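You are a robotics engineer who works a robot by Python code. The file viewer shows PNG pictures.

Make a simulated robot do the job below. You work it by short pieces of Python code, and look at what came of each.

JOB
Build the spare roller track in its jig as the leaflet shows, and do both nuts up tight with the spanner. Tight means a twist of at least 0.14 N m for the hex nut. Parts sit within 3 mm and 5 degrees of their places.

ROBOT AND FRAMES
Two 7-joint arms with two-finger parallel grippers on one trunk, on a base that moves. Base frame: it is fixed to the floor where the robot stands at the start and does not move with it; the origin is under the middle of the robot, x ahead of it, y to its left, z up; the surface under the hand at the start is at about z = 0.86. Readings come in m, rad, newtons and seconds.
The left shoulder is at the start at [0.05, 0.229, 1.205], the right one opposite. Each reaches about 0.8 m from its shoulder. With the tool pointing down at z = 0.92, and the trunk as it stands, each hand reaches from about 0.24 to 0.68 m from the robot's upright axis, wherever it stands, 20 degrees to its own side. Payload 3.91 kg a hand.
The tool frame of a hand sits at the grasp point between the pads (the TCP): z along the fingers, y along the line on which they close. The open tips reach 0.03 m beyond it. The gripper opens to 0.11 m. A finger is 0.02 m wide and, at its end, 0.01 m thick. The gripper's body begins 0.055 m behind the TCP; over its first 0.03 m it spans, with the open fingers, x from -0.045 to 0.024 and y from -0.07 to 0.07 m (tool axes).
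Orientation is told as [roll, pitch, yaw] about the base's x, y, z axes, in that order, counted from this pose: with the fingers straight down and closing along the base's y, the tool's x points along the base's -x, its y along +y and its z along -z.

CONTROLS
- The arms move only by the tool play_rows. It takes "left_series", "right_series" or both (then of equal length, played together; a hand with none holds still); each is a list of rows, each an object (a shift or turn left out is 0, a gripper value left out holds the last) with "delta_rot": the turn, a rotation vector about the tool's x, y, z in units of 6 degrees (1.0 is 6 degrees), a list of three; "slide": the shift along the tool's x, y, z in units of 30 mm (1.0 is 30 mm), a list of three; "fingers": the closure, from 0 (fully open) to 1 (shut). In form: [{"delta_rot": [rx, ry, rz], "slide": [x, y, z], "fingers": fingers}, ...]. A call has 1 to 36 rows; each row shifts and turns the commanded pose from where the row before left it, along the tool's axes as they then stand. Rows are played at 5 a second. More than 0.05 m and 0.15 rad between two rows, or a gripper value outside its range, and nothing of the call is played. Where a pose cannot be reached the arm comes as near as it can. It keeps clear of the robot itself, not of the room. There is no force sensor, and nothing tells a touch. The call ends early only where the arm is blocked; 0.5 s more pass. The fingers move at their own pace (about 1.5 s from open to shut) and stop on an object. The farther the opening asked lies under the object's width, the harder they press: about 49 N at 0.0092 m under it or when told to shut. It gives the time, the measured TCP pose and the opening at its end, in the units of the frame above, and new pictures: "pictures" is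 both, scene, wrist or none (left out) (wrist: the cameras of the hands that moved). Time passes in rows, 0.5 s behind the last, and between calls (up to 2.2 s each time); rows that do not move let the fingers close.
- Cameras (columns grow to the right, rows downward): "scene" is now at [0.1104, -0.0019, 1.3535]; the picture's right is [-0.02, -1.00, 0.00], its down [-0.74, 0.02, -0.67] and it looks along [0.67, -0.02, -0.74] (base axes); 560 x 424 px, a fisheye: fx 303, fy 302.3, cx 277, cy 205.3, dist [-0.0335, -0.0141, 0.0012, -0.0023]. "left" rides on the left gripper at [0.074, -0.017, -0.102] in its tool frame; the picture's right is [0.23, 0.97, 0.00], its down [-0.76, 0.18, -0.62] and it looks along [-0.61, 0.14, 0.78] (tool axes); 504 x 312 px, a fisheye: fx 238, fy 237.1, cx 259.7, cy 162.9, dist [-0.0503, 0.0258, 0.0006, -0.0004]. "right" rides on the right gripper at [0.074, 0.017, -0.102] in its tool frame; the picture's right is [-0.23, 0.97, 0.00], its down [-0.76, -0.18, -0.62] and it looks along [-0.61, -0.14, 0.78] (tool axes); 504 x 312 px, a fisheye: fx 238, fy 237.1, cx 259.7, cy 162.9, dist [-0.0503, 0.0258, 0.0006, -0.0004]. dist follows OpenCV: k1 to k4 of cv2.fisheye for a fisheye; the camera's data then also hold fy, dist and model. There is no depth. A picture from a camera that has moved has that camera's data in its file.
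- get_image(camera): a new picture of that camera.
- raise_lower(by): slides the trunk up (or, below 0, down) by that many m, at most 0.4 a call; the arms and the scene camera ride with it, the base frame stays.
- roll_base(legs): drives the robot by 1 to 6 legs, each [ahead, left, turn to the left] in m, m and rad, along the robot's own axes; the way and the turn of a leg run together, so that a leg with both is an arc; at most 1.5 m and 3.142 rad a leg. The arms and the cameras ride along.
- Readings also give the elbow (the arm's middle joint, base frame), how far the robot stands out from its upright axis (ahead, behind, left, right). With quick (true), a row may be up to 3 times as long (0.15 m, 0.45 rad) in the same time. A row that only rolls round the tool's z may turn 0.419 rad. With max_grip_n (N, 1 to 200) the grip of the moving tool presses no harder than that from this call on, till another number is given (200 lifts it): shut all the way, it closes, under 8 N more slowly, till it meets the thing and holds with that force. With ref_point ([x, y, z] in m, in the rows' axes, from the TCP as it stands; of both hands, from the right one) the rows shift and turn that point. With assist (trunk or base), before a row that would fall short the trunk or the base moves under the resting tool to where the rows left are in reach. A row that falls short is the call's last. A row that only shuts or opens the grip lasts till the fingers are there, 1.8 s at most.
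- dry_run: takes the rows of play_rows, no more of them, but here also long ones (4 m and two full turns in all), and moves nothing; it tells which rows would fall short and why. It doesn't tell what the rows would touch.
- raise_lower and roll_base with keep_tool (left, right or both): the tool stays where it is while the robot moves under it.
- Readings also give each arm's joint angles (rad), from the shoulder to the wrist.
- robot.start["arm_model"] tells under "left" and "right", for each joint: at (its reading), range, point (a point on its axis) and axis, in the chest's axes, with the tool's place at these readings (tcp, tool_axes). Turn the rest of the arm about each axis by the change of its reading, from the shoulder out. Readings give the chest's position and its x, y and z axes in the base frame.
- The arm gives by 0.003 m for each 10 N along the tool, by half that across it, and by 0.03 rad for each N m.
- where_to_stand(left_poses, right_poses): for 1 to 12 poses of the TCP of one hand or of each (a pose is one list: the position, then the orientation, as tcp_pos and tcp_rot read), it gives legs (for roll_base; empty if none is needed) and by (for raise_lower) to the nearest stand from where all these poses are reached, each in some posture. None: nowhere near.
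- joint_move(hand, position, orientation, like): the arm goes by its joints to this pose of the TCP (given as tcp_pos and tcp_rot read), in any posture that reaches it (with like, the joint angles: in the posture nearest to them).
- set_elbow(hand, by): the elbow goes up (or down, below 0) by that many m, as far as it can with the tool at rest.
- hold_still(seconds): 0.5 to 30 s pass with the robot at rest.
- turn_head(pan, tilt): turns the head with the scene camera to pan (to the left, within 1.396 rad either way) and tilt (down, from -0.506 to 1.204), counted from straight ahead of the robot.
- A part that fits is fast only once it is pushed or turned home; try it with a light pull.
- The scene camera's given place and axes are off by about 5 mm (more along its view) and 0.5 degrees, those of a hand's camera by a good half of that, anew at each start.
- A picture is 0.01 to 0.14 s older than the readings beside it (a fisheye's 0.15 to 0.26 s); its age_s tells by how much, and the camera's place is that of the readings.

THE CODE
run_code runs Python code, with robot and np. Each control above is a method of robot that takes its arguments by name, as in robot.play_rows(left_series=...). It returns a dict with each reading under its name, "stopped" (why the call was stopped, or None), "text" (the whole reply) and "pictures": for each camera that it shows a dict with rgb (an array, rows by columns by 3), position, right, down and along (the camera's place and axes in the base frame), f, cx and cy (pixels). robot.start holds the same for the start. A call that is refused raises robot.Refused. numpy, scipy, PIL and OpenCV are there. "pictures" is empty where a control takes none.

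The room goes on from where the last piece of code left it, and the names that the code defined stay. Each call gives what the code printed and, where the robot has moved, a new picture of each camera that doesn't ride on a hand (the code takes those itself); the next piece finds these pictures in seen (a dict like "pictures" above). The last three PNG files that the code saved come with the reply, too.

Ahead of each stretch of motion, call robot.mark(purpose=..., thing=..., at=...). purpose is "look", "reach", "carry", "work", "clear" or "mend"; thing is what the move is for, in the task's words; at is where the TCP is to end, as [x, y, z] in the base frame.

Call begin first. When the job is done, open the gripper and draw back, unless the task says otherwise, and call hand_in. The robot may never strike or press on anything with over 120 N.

Request:
begin()

```text
The code runs in /workdir/runs/start0.
t: 0.0
left_tcp_pos: [0.3219, 0.1447, 1.1674]
left_tcp_rot: [0.001, 0.0, 0.0]
left_opening: 0.1101
left_joint angles: [1.934, 0.778, -1.407, 2.161, 2.026, -1.763, 1.449]
left_elbow: [0.2683, 0.4331, 1.2899]
right_tcp_pos: [0.3902, -0.1453, 1.1023]
right_tcp_rot: [0.0, 0.002, -0.002]
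right_opening: 0.1099
right_joint angles: [1.669, 0.735, -1.391, 2.007, -1.398, 1.761, -1.847]
right_elbow: [0.2943, -0.4257, 1.2334]
trunk travel left (down, up): [-0.425, 0.078]
robot x, y, heading: [0.0008, 0.0002, -0.002]
stands out: [0.436, 0.295, 0.495, 0.485]
chest position: [-0.0014, -0.0, 1.206]
chest axes: [[1.0, 0.0, 0.0], [0.0, 1.0, 0.0], [0.0, 0.0, 1.0]]
head pan, tilt: [-0.023, 0.838]
at 0 s; pictures: scene
```

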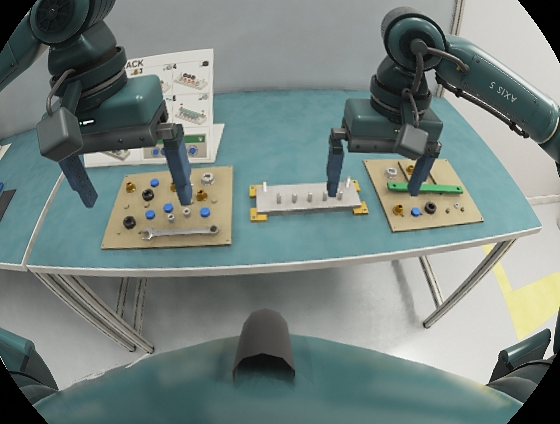

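```python
from PIL import Image
import cv2, json
print(robot.start.keys())
print(robot.start["text"])
print(robot.start["arm_model"])
def sv(p,name,s=2,crop=None):
    im=Image.fromarray(p['rgb'])
    if crop: im=im.crop(crop)
    im=im.resize((int(im.width*s),int(im.height*s)),Image.LANCZOS)
    im.save(name)
P0={}
for c in ['scene','left','right']:
    r=robot.get_image(camera=c)
    P0[c]=r['pictures'][c]
    print({k:v for k,v in P0[c].items() if k!='rgb'})
    sv(P0[c],c+'.png',3 )
```

```text
dict_keys(['stopped', 'text', 't', 'left_tcp_pos', 'left_tcp_rot', 'left_opening', 'left_joint angles', 'left_elbow', 'right_tcp_pos', 'right_tcp_rot', 'right_opening', 'right_joint angles', 'right_elbow', 'trunk travel left (down, up)', 'robot x, y, heading', 'stands out', 'chest position', 'chest axes', 'head pan, tilt', 'pictures', 'arm_model'])
t: 0.0
left_tcp_pos: [0.3219, 0.1447, 1.1674]
left_tcp_rot: [0.001, 0.0, 0.0]
left_opening: 0.1101
left_joint angles: [1.934, 0.778, -1.407, 2.161, 2.026, -1.763, 1.449]
left_elbow: [0.2683, 0.4331, 1.2899]
right_tcp_pos: [0.3902, -0.1453, 1.1023]
right_tcp_rot: [0.0, 0.002, -0.002]
right_opening: 0.1099
right_joint angles: [1.669, 0.735, -1.391, 2.007, -1.398, 1.761, -1.847]
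right_elbow: [0.2943, -0.4257, 1.2334]
trunk travel left (down, up): [-0.425, 0.078]
robot x, y, heading: [0.0008, 0.0002, -0.002]
stands out: [0.436, 0.295, 0.495, 0.485]
chest position: [-0.0014, -0.0, 1.206]
chest axes: [[1.0, 0.0, 0.0], [0.0, 1.0, 0.0], [0.0, 0.0, 1.0]]
head pan, tilt: [-0.023, 0.838]
{'left': {'at': [1.93417, 0.77807, -1.40656, 2.16019, 2.02685, -1.76261, 1.44793], 'range': [[-1.15192, 2.96706], [-0.40143, 2.56563], [-2.56563, 2.56563], [0.03491, 2.51327], [-2.86234, 2.86234], [-2.00713, 2.00713], [-3.00197, 3.00197]], 'point': [[0.05, 0.1646, 0.0], [0.05, 0.229, 0.0], [0.1119, 0.2943, 0.0235], [0.2682, 0.4326, 0.0864], [0.2973, 0.3429, 0.1134], [0.3217, 0.1441, 0.1523], [0.3217, 0.1441, 0.0973]], 'axis': [[0.0, -1.0, 0.0], [-0.3554, 0.0, 0.9347], [-0.6657, -0.702, -0.2531], [0.4579, -0.1164, -0.8814], [-0.1197, 0.9743, -0.1909], [-0.9925, -0.1219, 0.0001], [0.0001, 0.0002, 1.0]], 'slides': [False, False, False, False, False, False, False], 'tcp': [0.3217, 0.1441, -0.0377], 'tool_axes': [[-1.0, 0.0007, 0.0001], [0.0007, 1.0, -0.0002], [-0.0001, -0.0002, -1.0]]}, 'right': {'at': [1.66923, 0.73548, -1.39155, 2.00765, -1.39836, 1.76051, -1.84638], 'range': [[-1.15192, 2.96706], [-0.40143, 2.56563], [-2.56563, 2.56563], [0.03491, 2.51327], [-2.86234, 2.86234], [-2.00713, 2.00713], [-3.00197, 3.00197]], 'point': [[0.05, -0.1646, 0.0], [0.05, -0.229, 0.0], [0.1186, -0.2914, 0.0068], [0.2915, -0.4224, 0.0274], [0.336, -0.3377, 0.0489], [0.3905, -0.1449, 0.0874], [0.3905, -0.1449, 0.0324]], 'axis': [[0.0, -1.0, 0.0], [0.0983, 0.0, -0.9952], [0.7379, -0.6709, 0.0729], [-0.2157, -0.1322, 0.9675], [0.2672, 0.945, 0.1887], [-0.9623, 0.2721, 0.0], [0.0001, 0.0001, -1.0]], 'slides': [False, False, False, False, False, False, False], 'tcp': [0.3905, -0.1449, -0.1026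], 'tool_axes': [[-1.0, 0.0, -0.0001], [0.0, 1.0, 0.0001], [0.0001, 0.0001, -1.0]]}}
{'position': array([ 0.1104, -0.0019,  1.3535]), 'right': array([-0.0234, -0.9997,  0.    ]), 'down': array([-0.743 ,  0.0174, -0.6691]), 'along': array([ 0.6689, -0.0157, -0.7432]), 'f': 303.0, 'cx': 277.0, 'cy': 205.3, 'fy': 302.3, 'dist': array([-0.0335, -0.0141,  0.0012, -0.0023]), 'model': 'fisheye', 'age_s': 0.231}
{'position': array([0.2464, 0.1279, 1.2704]), 'right': array([-0.2264,  0.9741, -0.0018]), 'down': array([0.7617, 0.1781, 0.623 ]), 'along': array([ 0.6072,  0.1396, -0.7822]), 'f': 238.0, 'cx': 259.7, 'cy': 162.9, 'fy': 237.1, 'dist': array([-0.0503,  0.0258,  0.0006, -0.0004]), 'model': 'fisheye', 'age_s': 0.179}
{'position': array([ 0.3174, -0.1286,  1.2057]), 'right': array([2.269e-01, 9.739e-01, 8.000e-04]), 'down': array([ 0.7622, -0.1781,  0.6223]), 'along': array([ 0.6063, -0.1406, -0.7827]), 'f': 238.0, 'cx': 259.7, 'cy': 162.9, 'fy': 237.1, 'dist': array([-0.0503,  0.0258,  0.0006, -0.0004]), 'model': 'fisheye', 'age_s': 0.173}
at 0 s; pictures: scene.png, left.png, right.png
```

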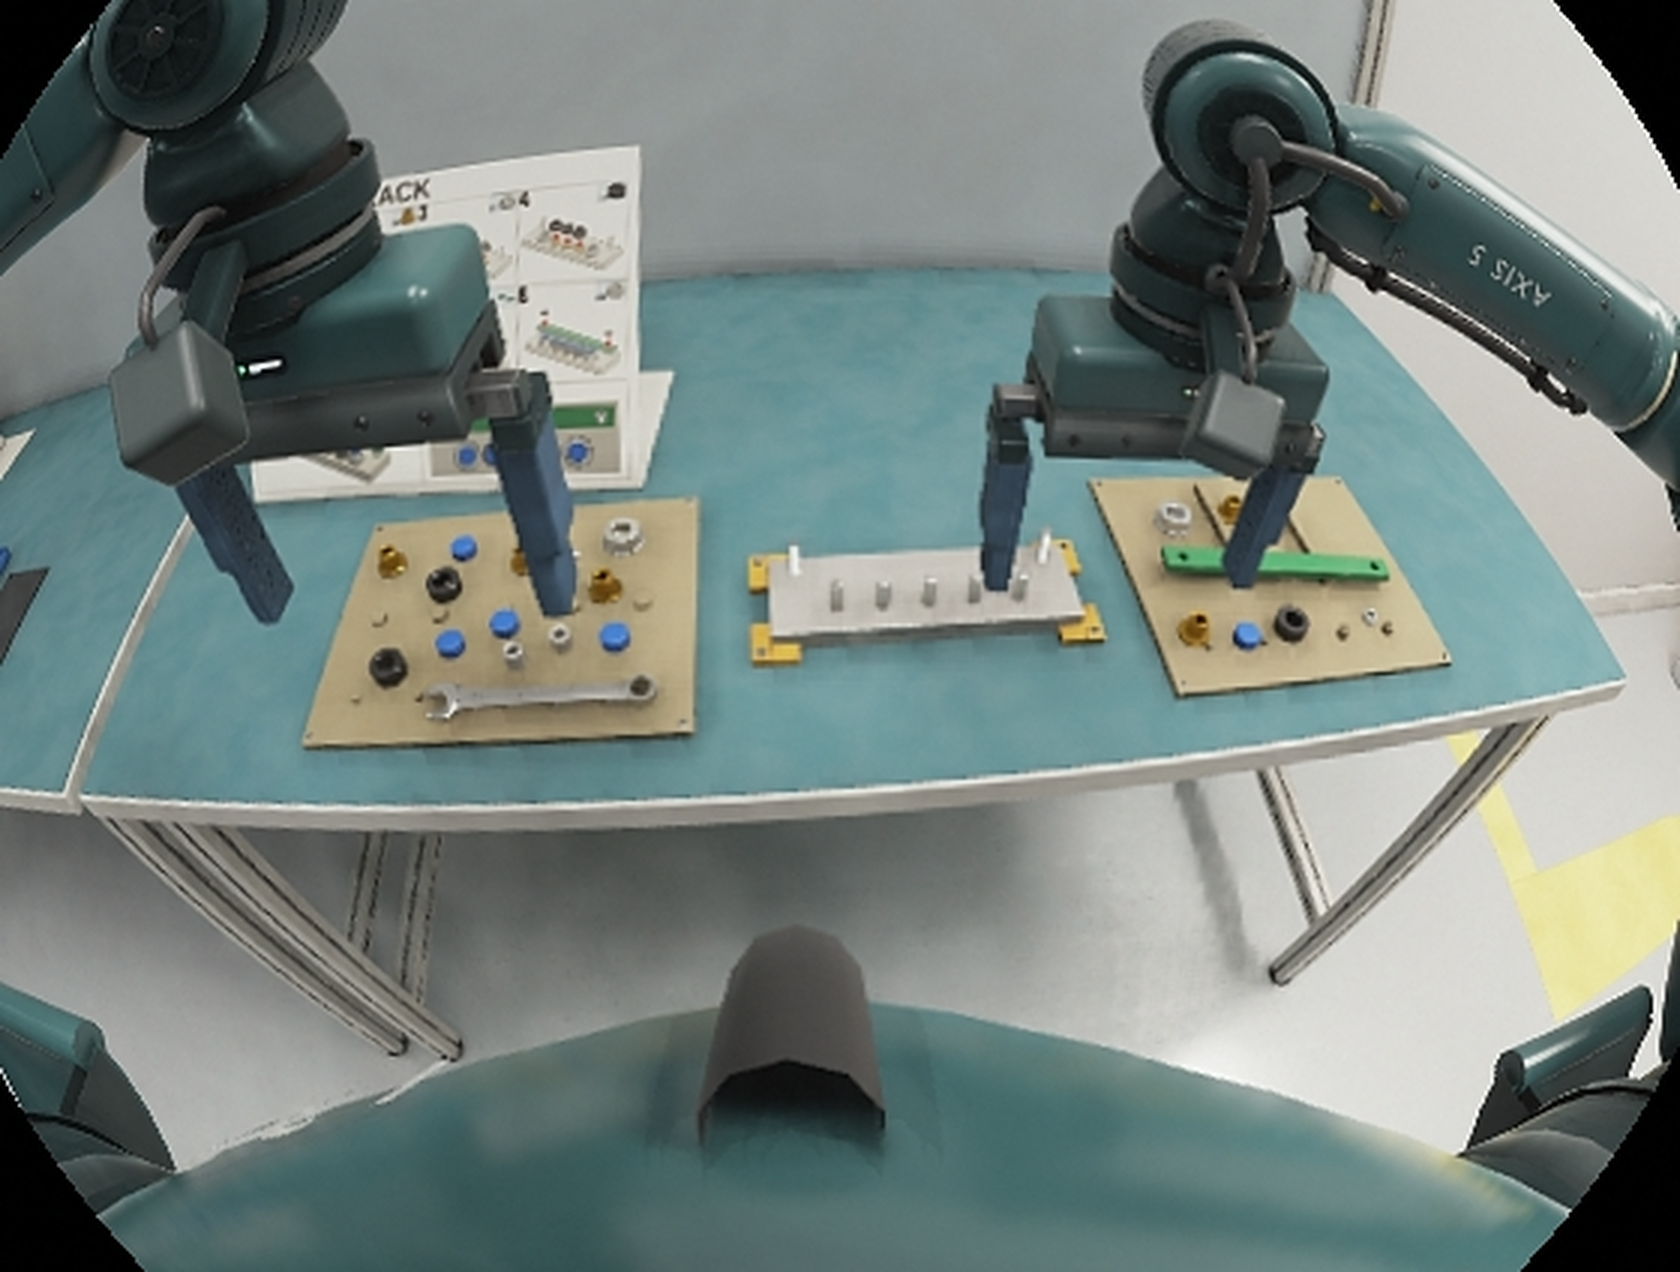

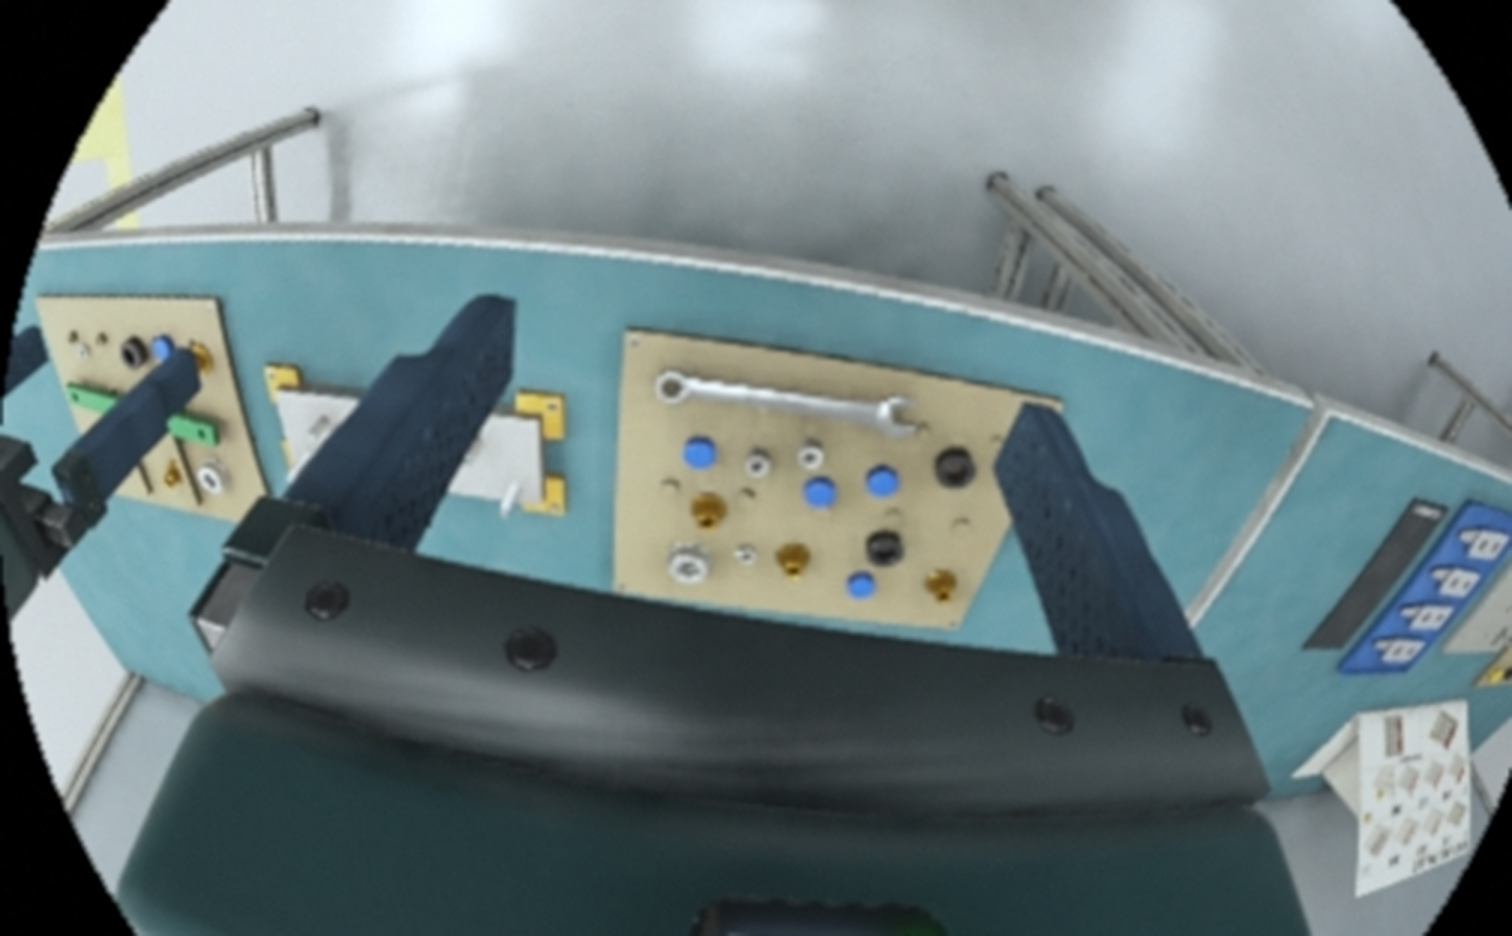

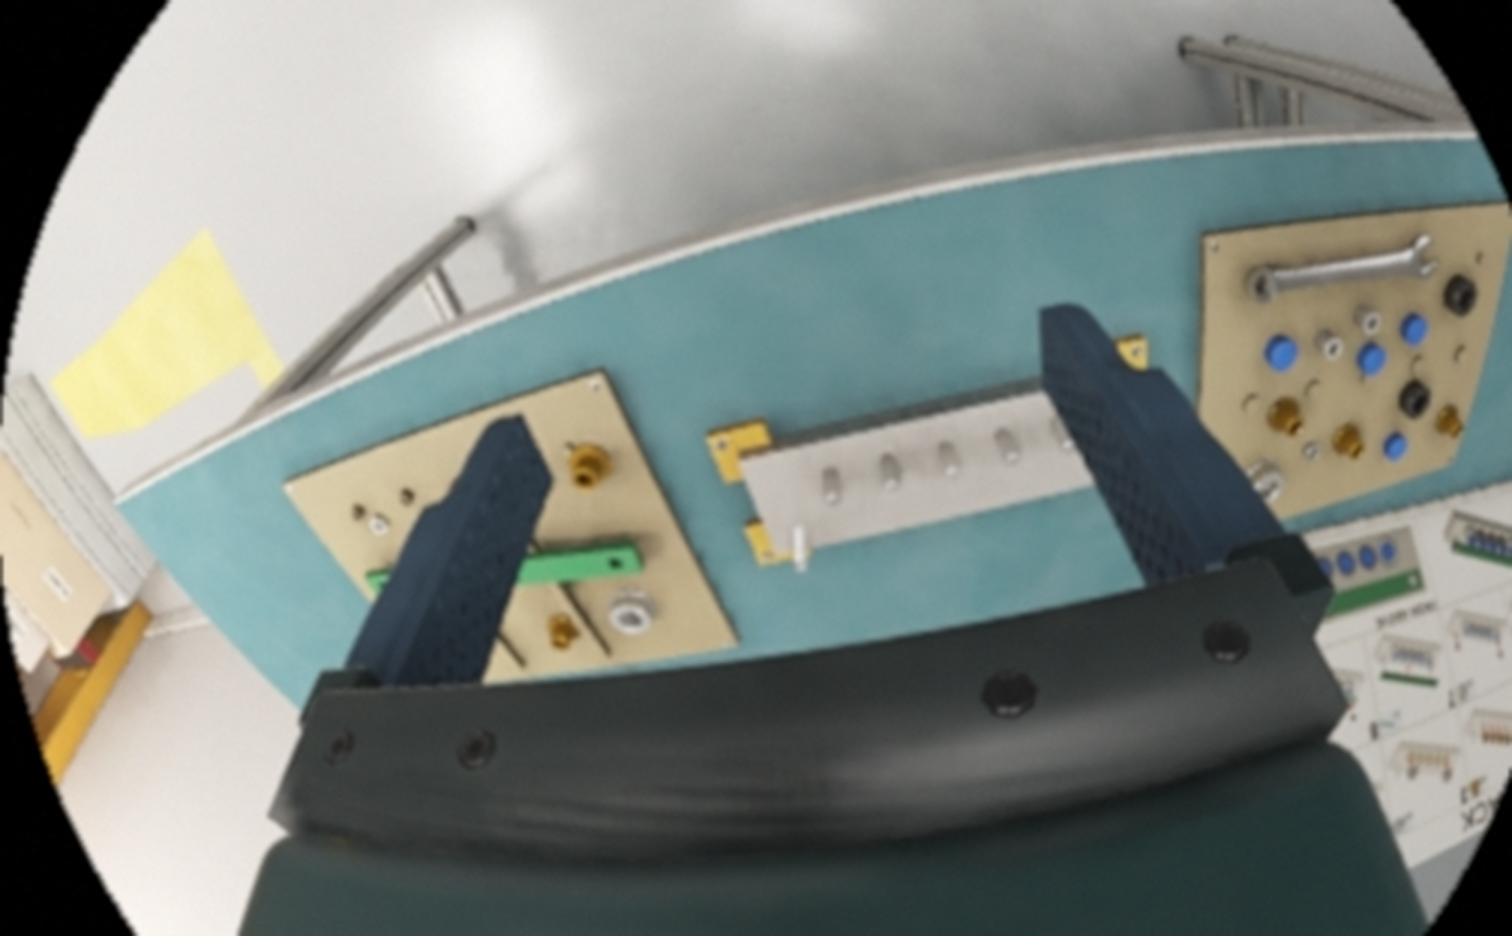

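```python
from scipy.spatial.transform import Rotation as Rot
from scipy.optimize import least_squares
np.set_printoptions(precision=4,suppress=True,linewidth=150)
R0=np.diag([-1.,1,-1])
def rpy2R(r): return Rot.from_euler('xyz',r).as_matrix()@R0
def R2rpy(R): return Rot.from_matrix(R@R0.T).as_euler('xyz')
def camR(p):
    M=np.stack([p['right'],p['down'],p['along']],1).astype(float)
    u,s,vt=np.linalg.svd(M); return u@vt
def proj(p,X):
    X=np.atleast_2d(X).astype(float)
    c=(X-p['position'])@camR(p)
    r=np.hypot(c[:,0],c[:,1]); th=np.arctan2(r,c[:,2]); k=p['dist']
    td=th*(1+k[0]*th**2+k[1]*th**4+k[2]*th**6+k[3]*th**8)
    s=td/np.maximum(r,1e-12)
    return np.stack([p['f']*c[:,0]*s+p['cx'],p['fy']*c[:,1]*s+p['cy']],1)
def ray(p,uv):
    uv=np.atleast_2d(uv).astype(float)
    x=(uv[:,0]-p['cx'])/p['f']; y=(uv[:,1]-p['cy'])/p['fy']
    td=np.hypot(x,y); th=td.copy(); k=p['dist']
    for i in range(20):
        th=td/(1+k[0]*th**2+k[1]*th**4+k[2]*th**6+k[3]*th**8)
    s=np.sin(th)/np.maximum(td,1e-12)
    return np.stack([x*s,y*s,np.cos(th)],1)@camR(p).T
def onz(p,uv,z):
    d=ray(p,uv); t=(z-p['position'][2])/d[:,2]
    return p['position']+d*t[:,None]
def tri(obs):
    A=np.zeros((3,3)); b=np.zeros(3)
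    for p,uv in obs:
        d=ray(p,uv)[0]; M=np.eye(3)-np.outer(d,d); A+=M; b+=M@p['position']
    X=np.linalg.solve(A,b)
    return X,[ (proj(p,X)[0]-np.array(uv)).round(1) for p,uv in obs]
def ortho(p,x0,x1,y0,y1,z,res=0.0004,grid=0.01):
    # top view: up = +x, left = +y
    xs=np.arange(x1,x0,-res); ys=np.arange(y1,y0,-res)
    Xg,Yg=np.meshgrid(xs,ys,indexing='ij')
    uv=proj(p,np.stack([Xg.ravel(),Yg.ravel(),np.full(Xg.size,z)],1)).reshape(Xg.shape+(2,)).astype(np.float32)
    im=cv2.remap(p['rgb'],uv[...,0],uv[...,1],cv2.INTER_CUBIC)
    if grid:
        im=im.copy()
        for x in np.arange(np.ceil(x0/grid)*grid,x1,grid):
            i=int(round((x1-x)/res)); cv2.line(im,(0,i),(8,i),(255,0,0),1); cv2.putText(im,'%.3f'%x,(10,i+4),0,0.35,(255,0,0),1)
        for y in np.arange(np.ceil(y0/grid)*grid,y1,grid):
            j=int(round((y1-y)/res)); cv2.line(im,(j,0),(j,8),(255,0,0),1); cv2.putText(im,'%.2f'%y,(j-14,20),0,0.33,(255,0,0),1)
    return im
def savim(im,name): Image.fromarray(im).save(name)
def d3(u,v): return ((u+0.5)/3-0.5,(v+0.5)/3-0.5)
S,L,Rr=P0['scene'],P0['left'],P0['right']
for n,o in {'trayL near right screw':[(S,d3(683,721)),(L,d3(634,342)),(Rr,d3(1214,246))],
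 'blue a':[(S,d3(614,634)),(L,d3(699,453)),(Rr,d3(1281,354))],
 'ring':[(S,d3(641,686)),(L,d3(671,387)),(Rr,d3(1262,286))],
 'jig corner':[(S,d3(762,652)),(L,d3(553,407)),(Rr,d3(1137,352))],
 'green hole':[(S,d3(1183,556)),(L,d3(202,433)),(Rr,d3(615,564))],
 'nutL':[(S,d3(622,530)),(L,d3(688,568)),(Rr,d3(1268,487))],
 'nutR':[(S,d3(1175,513)),(L,d3(210,480)),(Rr,d3(630,617))],
 }.items():
    print(n,*tri(o))
savim(ortho(S,0.36,0.80,-0.50,0.50,0.865,0.0006,0.05),'o.png')
sv(S,'leaf.png',8,(80,40,230,175))
sv(Rr,'leafR.png',8,(420,160,504,290))
```

```text
trayL near right screw [0.4607 0.0852 0.8692] [array([ 1.6, -1.8]), array([ 1.7, -0.2]), array([-0.1, -1.6])]
blue a [0.5335 0.1404 0.8757] [array([ 1.6, -2.1]), array([1.6, 0.1]), array([-0.2, -2.1])]
ring [0.4823 0.1142 0.8806] [array([ 1.6, -2.1]), array([ 1.7, -0.1]), array([-0.3, -2.1])]
jig corner [0.5213 0.0344 0.8689] [array([ 1.4, -2.4]), array([ 1.4, -0.3]), array([-0.3, -2.2])]
green hole [ 0.5936 -0.2955  0.8883] [array([ 2.3, -2. ]), array([ 0.5, -0.3]), array([ 2. , -2.3])]
nutL [0.6388 0.1483 0.8814] [array([ 1.4, -2.2]), array([ 1.2, -0.2]), array([-0., -2.])]
nutR [ 0.6485 -0.3066  0.8853] [array([ 2.2, -1.9]), array([ 0.5, -0.8]), array([ 2.2, -1.4])]
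at 0 s; pictures: o.png, leaf.png, leafR.png
```

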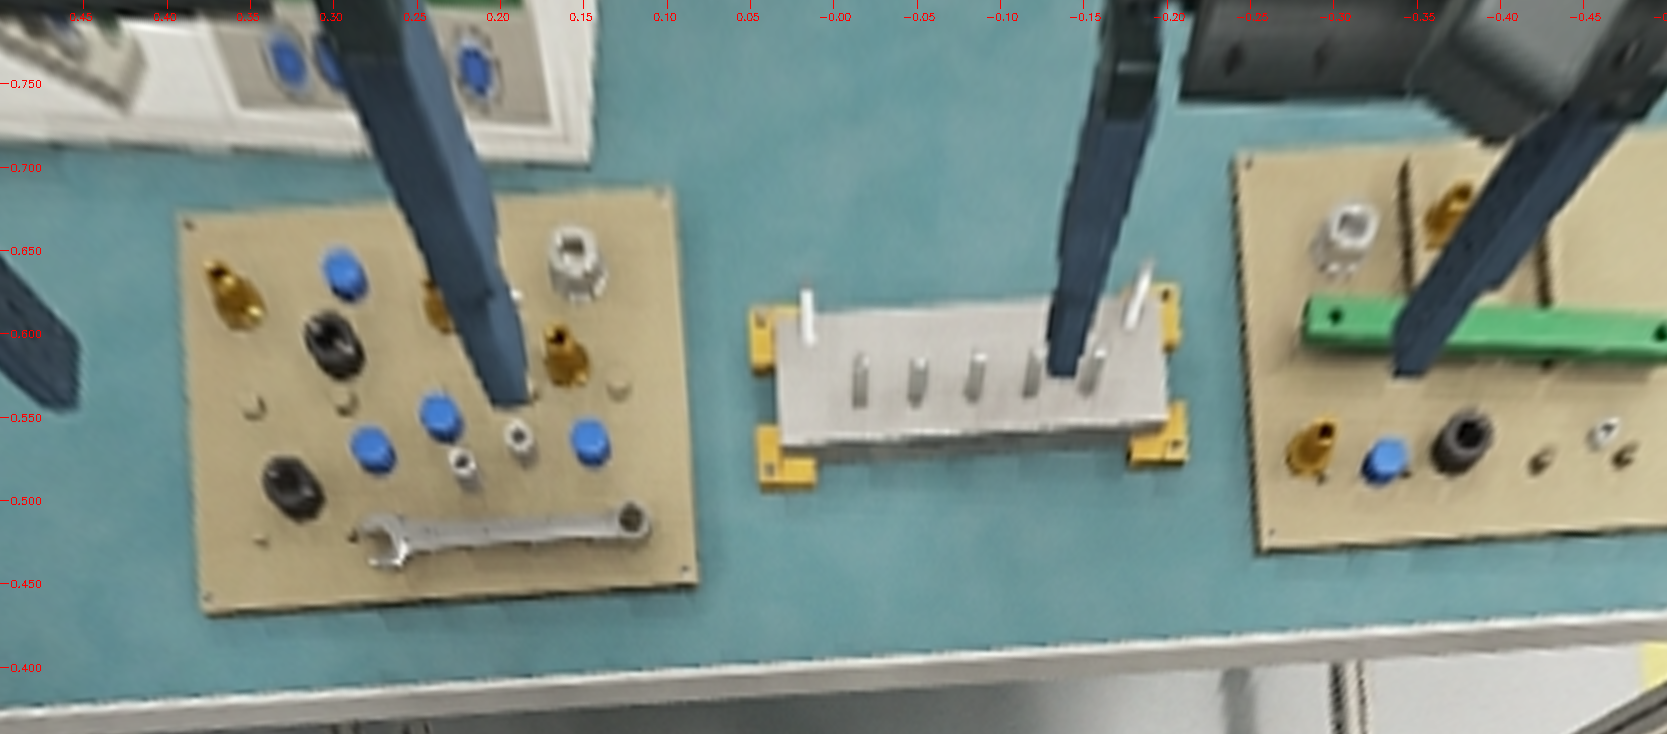

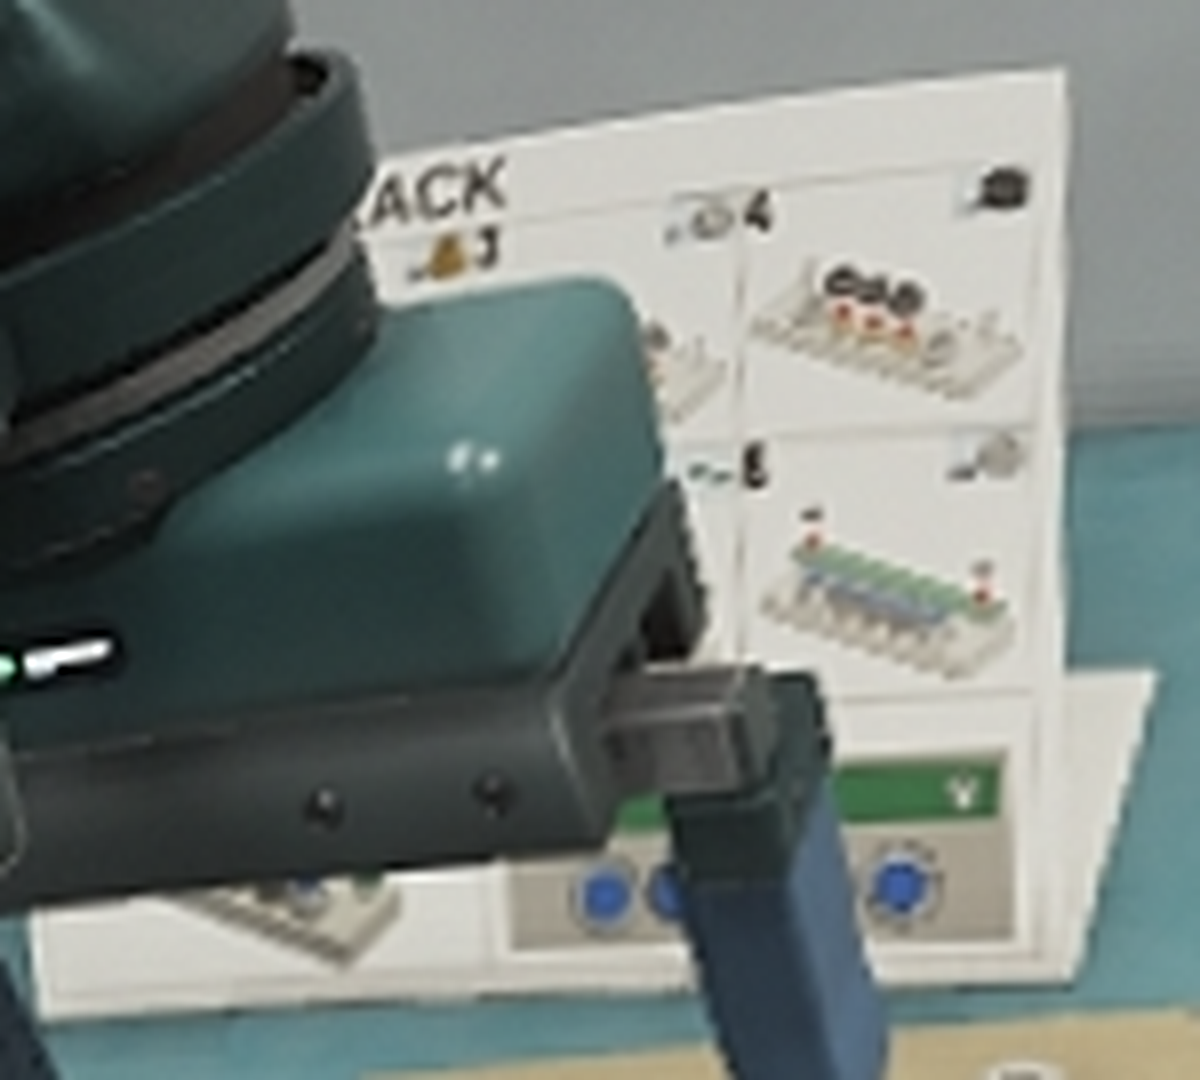

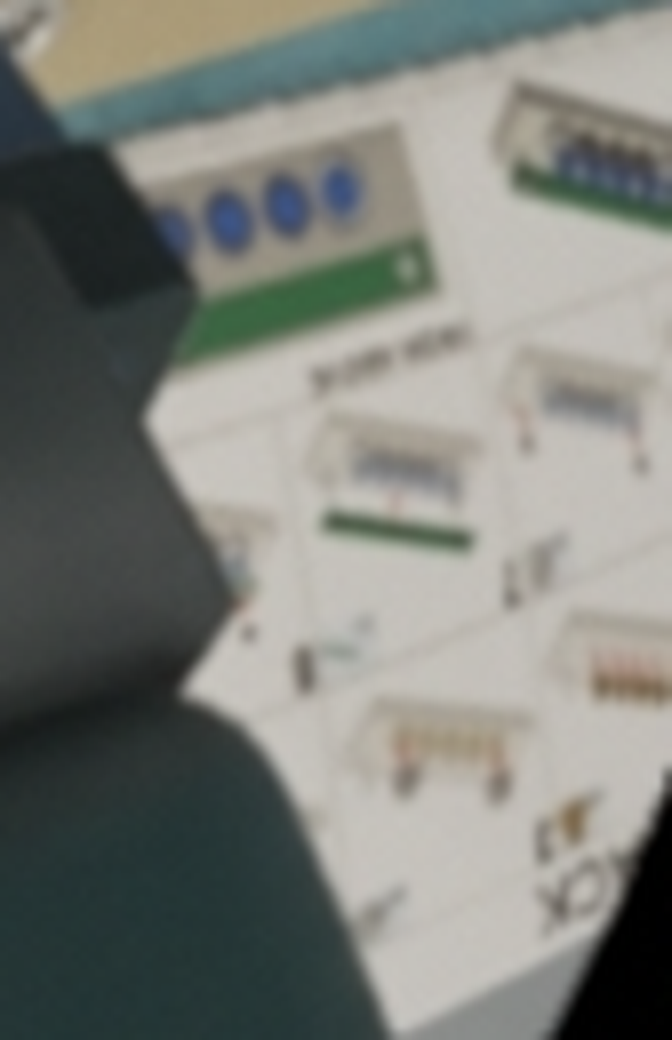

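```python
def cz(u,v,s,x0,y0): return (x0+(u+0.5)/s-0.5,y0+(v+0.5)/s-0.5)
for n,o in {'K':[(S,cz(490,185,8,80,40)),(Rr,cz(560,905,8,420,160))],
 'blue1':[(S,cz(605,892,8,80,40)),(Rr,cz(342,192,8,420,160))],
 'brass':[(S,cz(450,258,8,80,40)),(Rr,cz(575,820,8,420,160))]}.items(): print(n,*tri(o))
print(onz(S,[cz(1072,980,8,80,40),cz(42,1018,8,80,40),cz(1155,675,8,80,40)],0.86))
ST={'last':robot.start}
def pose(h,r=None):
    r=r or ST['last']
    return np.array(r[h+'_tcp_pos'],float),rpy2R(r[h+'_tcp_rot'])
def seg(p0,Ra,p1,Rb,step=0.04,rstep=0.13,n=None,ease=True):
    rv=Rot.from_matrix(Ra.T@Rb).as_rotvec()
    if n is None: n=max(1,int(np.ceil(max(np.linalg.norm(p1-p0)/step,np.linalg.norm(rv)/rstep))))
    out=[]
    for i in range(1,n+1):
        s=i/n
        out.append((p0+(p1-p0)*s,Ra@Rot.from_rotvec(rv*s).as_matrix()))
    return out
def torows(p0,Ra,poses,fing=None):
    rows=[]
    for i,(p,R) in enumerate(poses):
        d={'slide':(Ra.T@(p-p0)/0.03).tolist(),'delta_rot':(Rot.from_matrix(Ra.T@R).as_rotvec()/np.radians(6)).tolist()}
        if fing is not None and fing[i] is not None: d['fingers']=float(fing[i])
        rows.append(d); p0,Ra=p,R
    return rows
CAM={'left':(np.array([0.074,-0.017,-0.102]),None),'right':(np.array([0.074,0.017,-0.102]),None)}
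for h in CAM:
    p,R=pose(h); print(h,R.T@(P0[h]['position']-p), R.T@camR(P0[h]))
    CAM[h]=(CAM[h][0],R.T@camR(P0[h]))
def vcam(h,p,R):
    c=dict(P0[h]); M=R@CAM[h][1]
    c.update(position=p+R@CAM[h][0],right=M[:,0],down=M[:,1],along=M[:,2]); return c
```

```text
K [0.8545 0.3403 1.1147] [array([ 0.9, -2.7]), array([ 0.4, -3. ])]
blue1 [0.7445 0.3156 0.8878] [array([-0. , -2.1]), array([-0.4, -2.2])]
brass [0.8508 0.3597 1.0912] [array([ 0.8, -2.7]), array([ 0.3, -2.9])]
[[0.7092 0.1482 0.86  ]
 [0.7257 0.5672 0.86  ]
 [0.8926 0.1415 0.86  ]]
left [ 0.0755 -0.0167 -0.103 ] [[ 0.2263 -0.7617 -0.6072]
 [ 0.974   0.1788  0.1388]
 [ 0.0028 -0.6228  0.7824]]
right [ 0.073   0.0166 -0.1033] [[-0.225  -0.7613 -0.6081]
 [ 0.9744 -0.1766 -0.1394]
 [-0.0013 -0.6239  0.7815]]
at 0 s; pictures: none, as the robot has not moved
```

```python
r=robot.get_image(camera='left'); print(r['text']); 
for h in ['left']:
    p,R=pose(h,r) if h+'_tcp_pos' in r else pose(h); print(h,R.T@(r['pictures'][h]['position']-p))
def leafpt(a,b): # a: 0 left..1 right; b: 0 bottom..1 top
    BL=np.array([0.7257,0.567,0.86]);BR=np.array([0.709,0.148,0.86]); up=np.array([0.14,-0.005,0.275])
    return BL+(BR-BL)*a+up*b
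ims=[]
for tp,rp in [((0.62,0.35,1.11),(0,-0.72,-0.1)),((0.66,0.36,1.10),(0,-0.7,-0.1)),((0.64,0.36,1.08),(0,-0.85,-0.1)),((0.60,0.36,1.08),(0,-0.85,-0.1))]:
    c=vcam('left',np.array(tp),rpy2R(rp)); im=L['rgb'].copy()
    for b in [0,0.33,0.62,0.92,1]:
        cv2.polylines(im,[proj(c,[leafpt(a,b) for a in np.linspace(0,1,20)]).astype(np.int32)],False,(255,0,0))
    for a in [0,.25,.5,.75,1]:
        cv2.polylines(im,[proj(c,[leafpt(a,b) for b in np.linspace(0,1,20)]).astype(np.int32)],False,(255,0,0))
    ims.append(im)
savim(np.vstack([np.hstack(ims[:2]),np.hstack(ims[2:])]),'v.png')
```

```text
taken
left [ 0.0755 -0.0167 -0.103 ]
at 0 s; pictures: v.png
```

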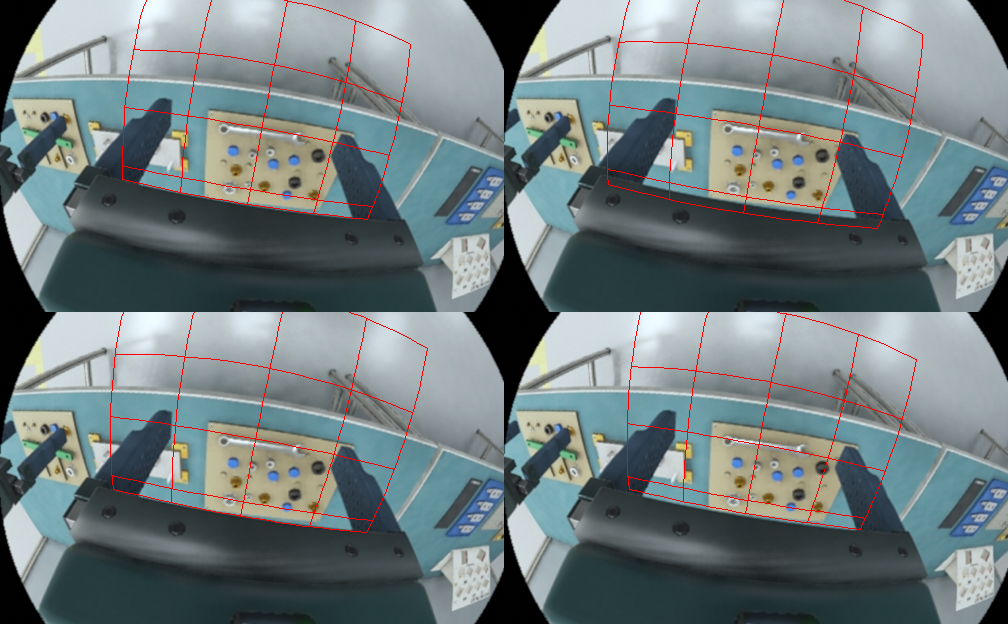

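```python
CMD={h:pose(h) for h in ['left','right']}
CMD['left']=(CMD['left'][0],rpy2R([0,0,0])); CMD['right']=(CMD['right'][0],rpy2R([0,0,0]))
LOG=[]
def smooth(p0,Ra,p1,Rb,step=0.04,rstep=0.13,n=None):
    rv=Rot.from_matrix(Ra.T@Rb).as_rotvec()
    if n is None: n=max(1,int(np.ceil(1.3*max(np.linalg.norm(p1-p0)/step,np.linalg.norm(rv)/rstep))))
    t=np.arange(1,n+1)/n
    s=0.45*t+0.55*(3*t**2-2*t**3)
    return [(p0+(p1-p0)*a,Ra@Rot.from_rotvec(rv*a).as_matrix()) for a in s]
def play(plans,pictures='wrist',dry=False,**kw):
    # plans: {hand:(poses,fingers)}
    args={}
    n=max(len(v[0]) for v in plans.values())
    for h,(poses,fing) in plans.items():
        poses=list(poses); fing=list(fing) if fing is not None else [None]*len(poses)
        while len(poses)<n: poses.append(poses[-1]); fing.append(None)
        args[h+'_series']=torows(*CMD[h],poses,fing)
    if dry:
        r=robot.dry_run(**args); print(r['text']); return r
    if pictures: args['pictures']=pictures
    r=robot.play_rows(**args,**kw)
    ST['last']=r
    for h,(poses,fing) in plans.items():
        CMD[h]=poses[-1]
        p,R=pose(h,r)
        print(h,'t',r['t'],'at',p,'rot',np.array(r[h+'_tcp_rot']),'err mm',((p-CMD[h][0])*1e3).round(1),'rerr',Rot.from_matrix(R@CMD[h][1].T).as_rotvec().round(3),'open',r[h+'_opening'],'q',r[h+'_joint angles'])
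    if r['stopped']: print('STOPPED',r['stopped'],r['text'])
    LOG.append(r)
    return r
tgt=(np.array([0.67,0.385,1.10]),rpy2R([0,-0.7,-0.1]))
ps=smooth(*CMD['left'],*tgt)
r=play({'left':(ps,None)},dry=True)
print(r.keys())
```

```text
every row is in reach
dict_keys(['stopped', 'text', 'every row is in reach', 'pictures'])
at 0 s; pictures: scene
```

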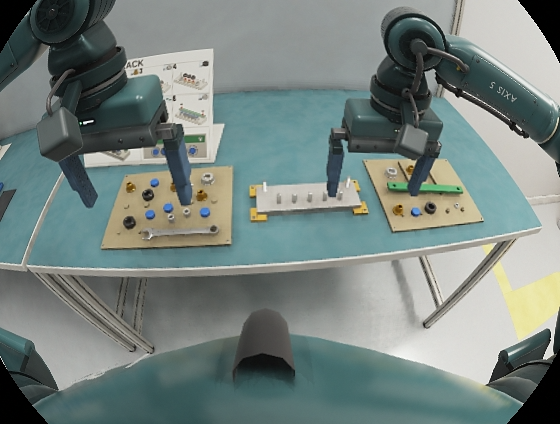

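```python
robot.mark(purpose='look',thing='leaflet',at=tgt[0].tolist())
r=play({'left':(ps,None)},pictures='both')
print(r['text'])
def avg(cam,n=6):
    ps=[robot.get_image(camera=cam)['pictures'][cam] for i in range(n)]
    p=dict(ps[-1]); p['rgb']=np.clip(np.mean([q['rgb'].astype(float) for q in ps],0)+0.5,0,255).astype(np.uint8)
    p['sd']=np.std([q['rgb'].astype(float) for q in ps],0).mean()
    p['poss']=np.array([q['position'] for q in ps])
    return p
L1=avg('left'); print(L1['sd'],L1['poss'])
S1=avg('scene')
im=Image.fromarray(L1['rgb']).rotate(180).crop((60,70,440,312)); im.resize((im.width*4,im.height*4),Image.LANCZOS).save('l.png')
```

```text
left t 3.3 at [0.6692 0.3842 1.0998] rot [ 0.006 -0.699 -0.103] err mm [-0.8 -0.8 -0.2] rerr [0.005 0.001 0.001] open 0.1101 q [1.578, 0.908, -1.44, 1.201, 1.377, -1.012, 0.223]
t: 3.3
left_tcp_pos: [0.6692, 0.3842, 1.0998]
left_tcp_rot: [0.006, -0.699, -0.103]
left_opening: 0.1101
left_joint angles: [1.578, 0.908, -1.44, 1.201, 1.377, -1.012, 0.223]
left_elbow: [0.2527, 0.4608, 1.209]
right_tcp_pos: [0.3901, -0.1452, 1.1024]
right_tcp_rot: [0.0, 0.002, -0.002]
right_opening: 0.1099
right_joint angles: [1.67, 0.735, -1.391, 2.007, -1.398, 1.761, -1.847]
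right_elbow: [0.2943, -0.4257, 1.2334]
left joints allow a turn about the tool's z of: [3.142, -2.793]
trunk travel left (down, up): [-0.425, 0.078]
robot x, y, heading: [0.0008, 0.0002, -0.002]
stands out: [0.702, 0.295, 0.523, 0.485]
chest position: [-0.0015, -0.0, 1.206]
chest axes: [[1.0, 0.0, 0.0001], [0.0, 1.0, 0.0], [-0.0001, 0.0, 1.0]]
head pan, tilt: [-0.023, 0.838]
4.244440649323787 [[0.5444 0.3783 1.131 ]
 [0.5444 0.3783 1.131 ]
 [0.5444 0.3783 1.131 ]
 [0.5444 0.3783 1.131 ]
 [0.5444 0.3783 1.131 ]
 [0.5444 0.3783 1.131 ]]
at 3 s; pictures: scene, l.png
```

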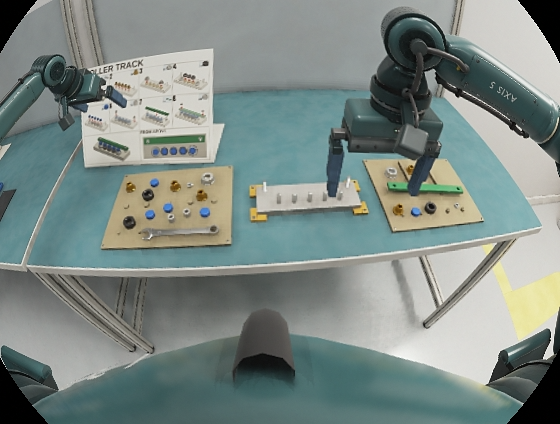

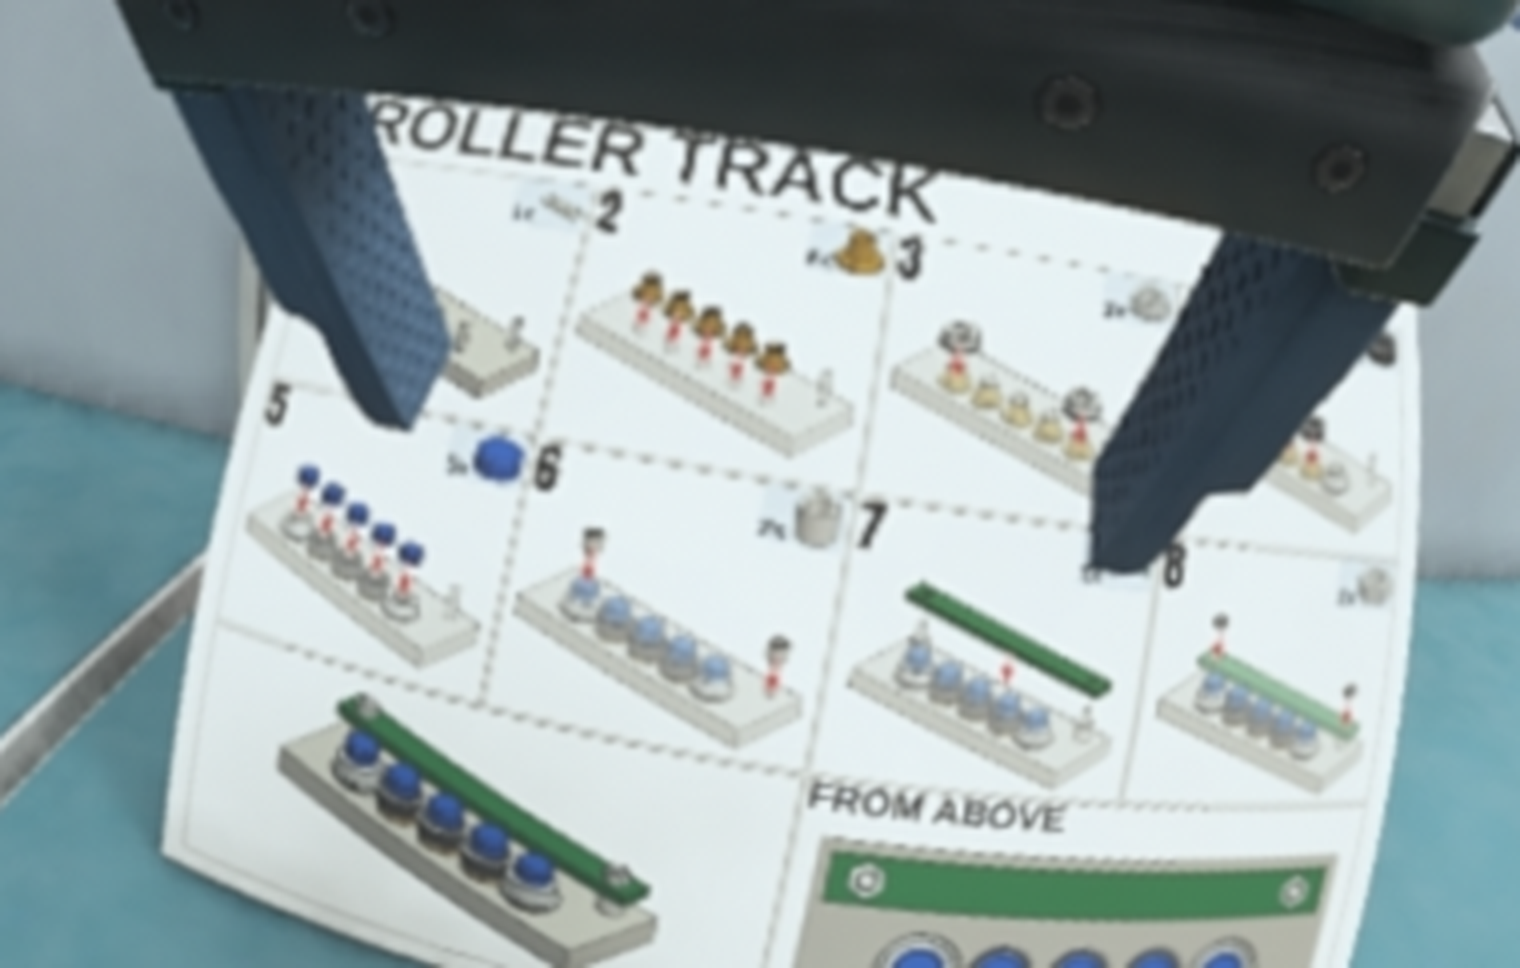

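```python
import time
t0=time.time()
def avgf(cam,n=8):
    ps=[robot.get_image(camera=cam)['pictures'][cam] for i in range(n)]
    p=dict(ps[-1]); f=np.mean([q['rgb'].astype(np.float32) for q in ps],0)
    p['flt']=f; p['rgb']=np.clip(f+0.5,0,255).astype(np.uint8); return p
def sharp(f,sig=1.0,it=12):
    f=f.astype(np.float32)+2; u=f.copy()
    for i in range(it):
        u=u*cv2.GaussianBlur(f/np.maximum(cv2.GaussianBlur(u,(0,0),sig),1e-3),(0,0),sig)
    return np.clip(u-2,0,255).astype(np.uint8)
L1=avgf('left',20); S1=avgf('scene',8); print(time.time()-t0)
sh=sharp(L1['flt'],1.0,25)
im=Image.fromarray(sh).rotate(180).crop((90,100,430,312)); im.resize((im.width*5,im.height*5),Image.LANCZOS).save('l.png')
sv(S1,'s1.png',9,(75,40,230,175))
sv(S1,'s2.png',10,(95,155,245,255))
```

```text
8.865676879882812
at 3 s; pictures: l.png, s1.png, s2.png
```

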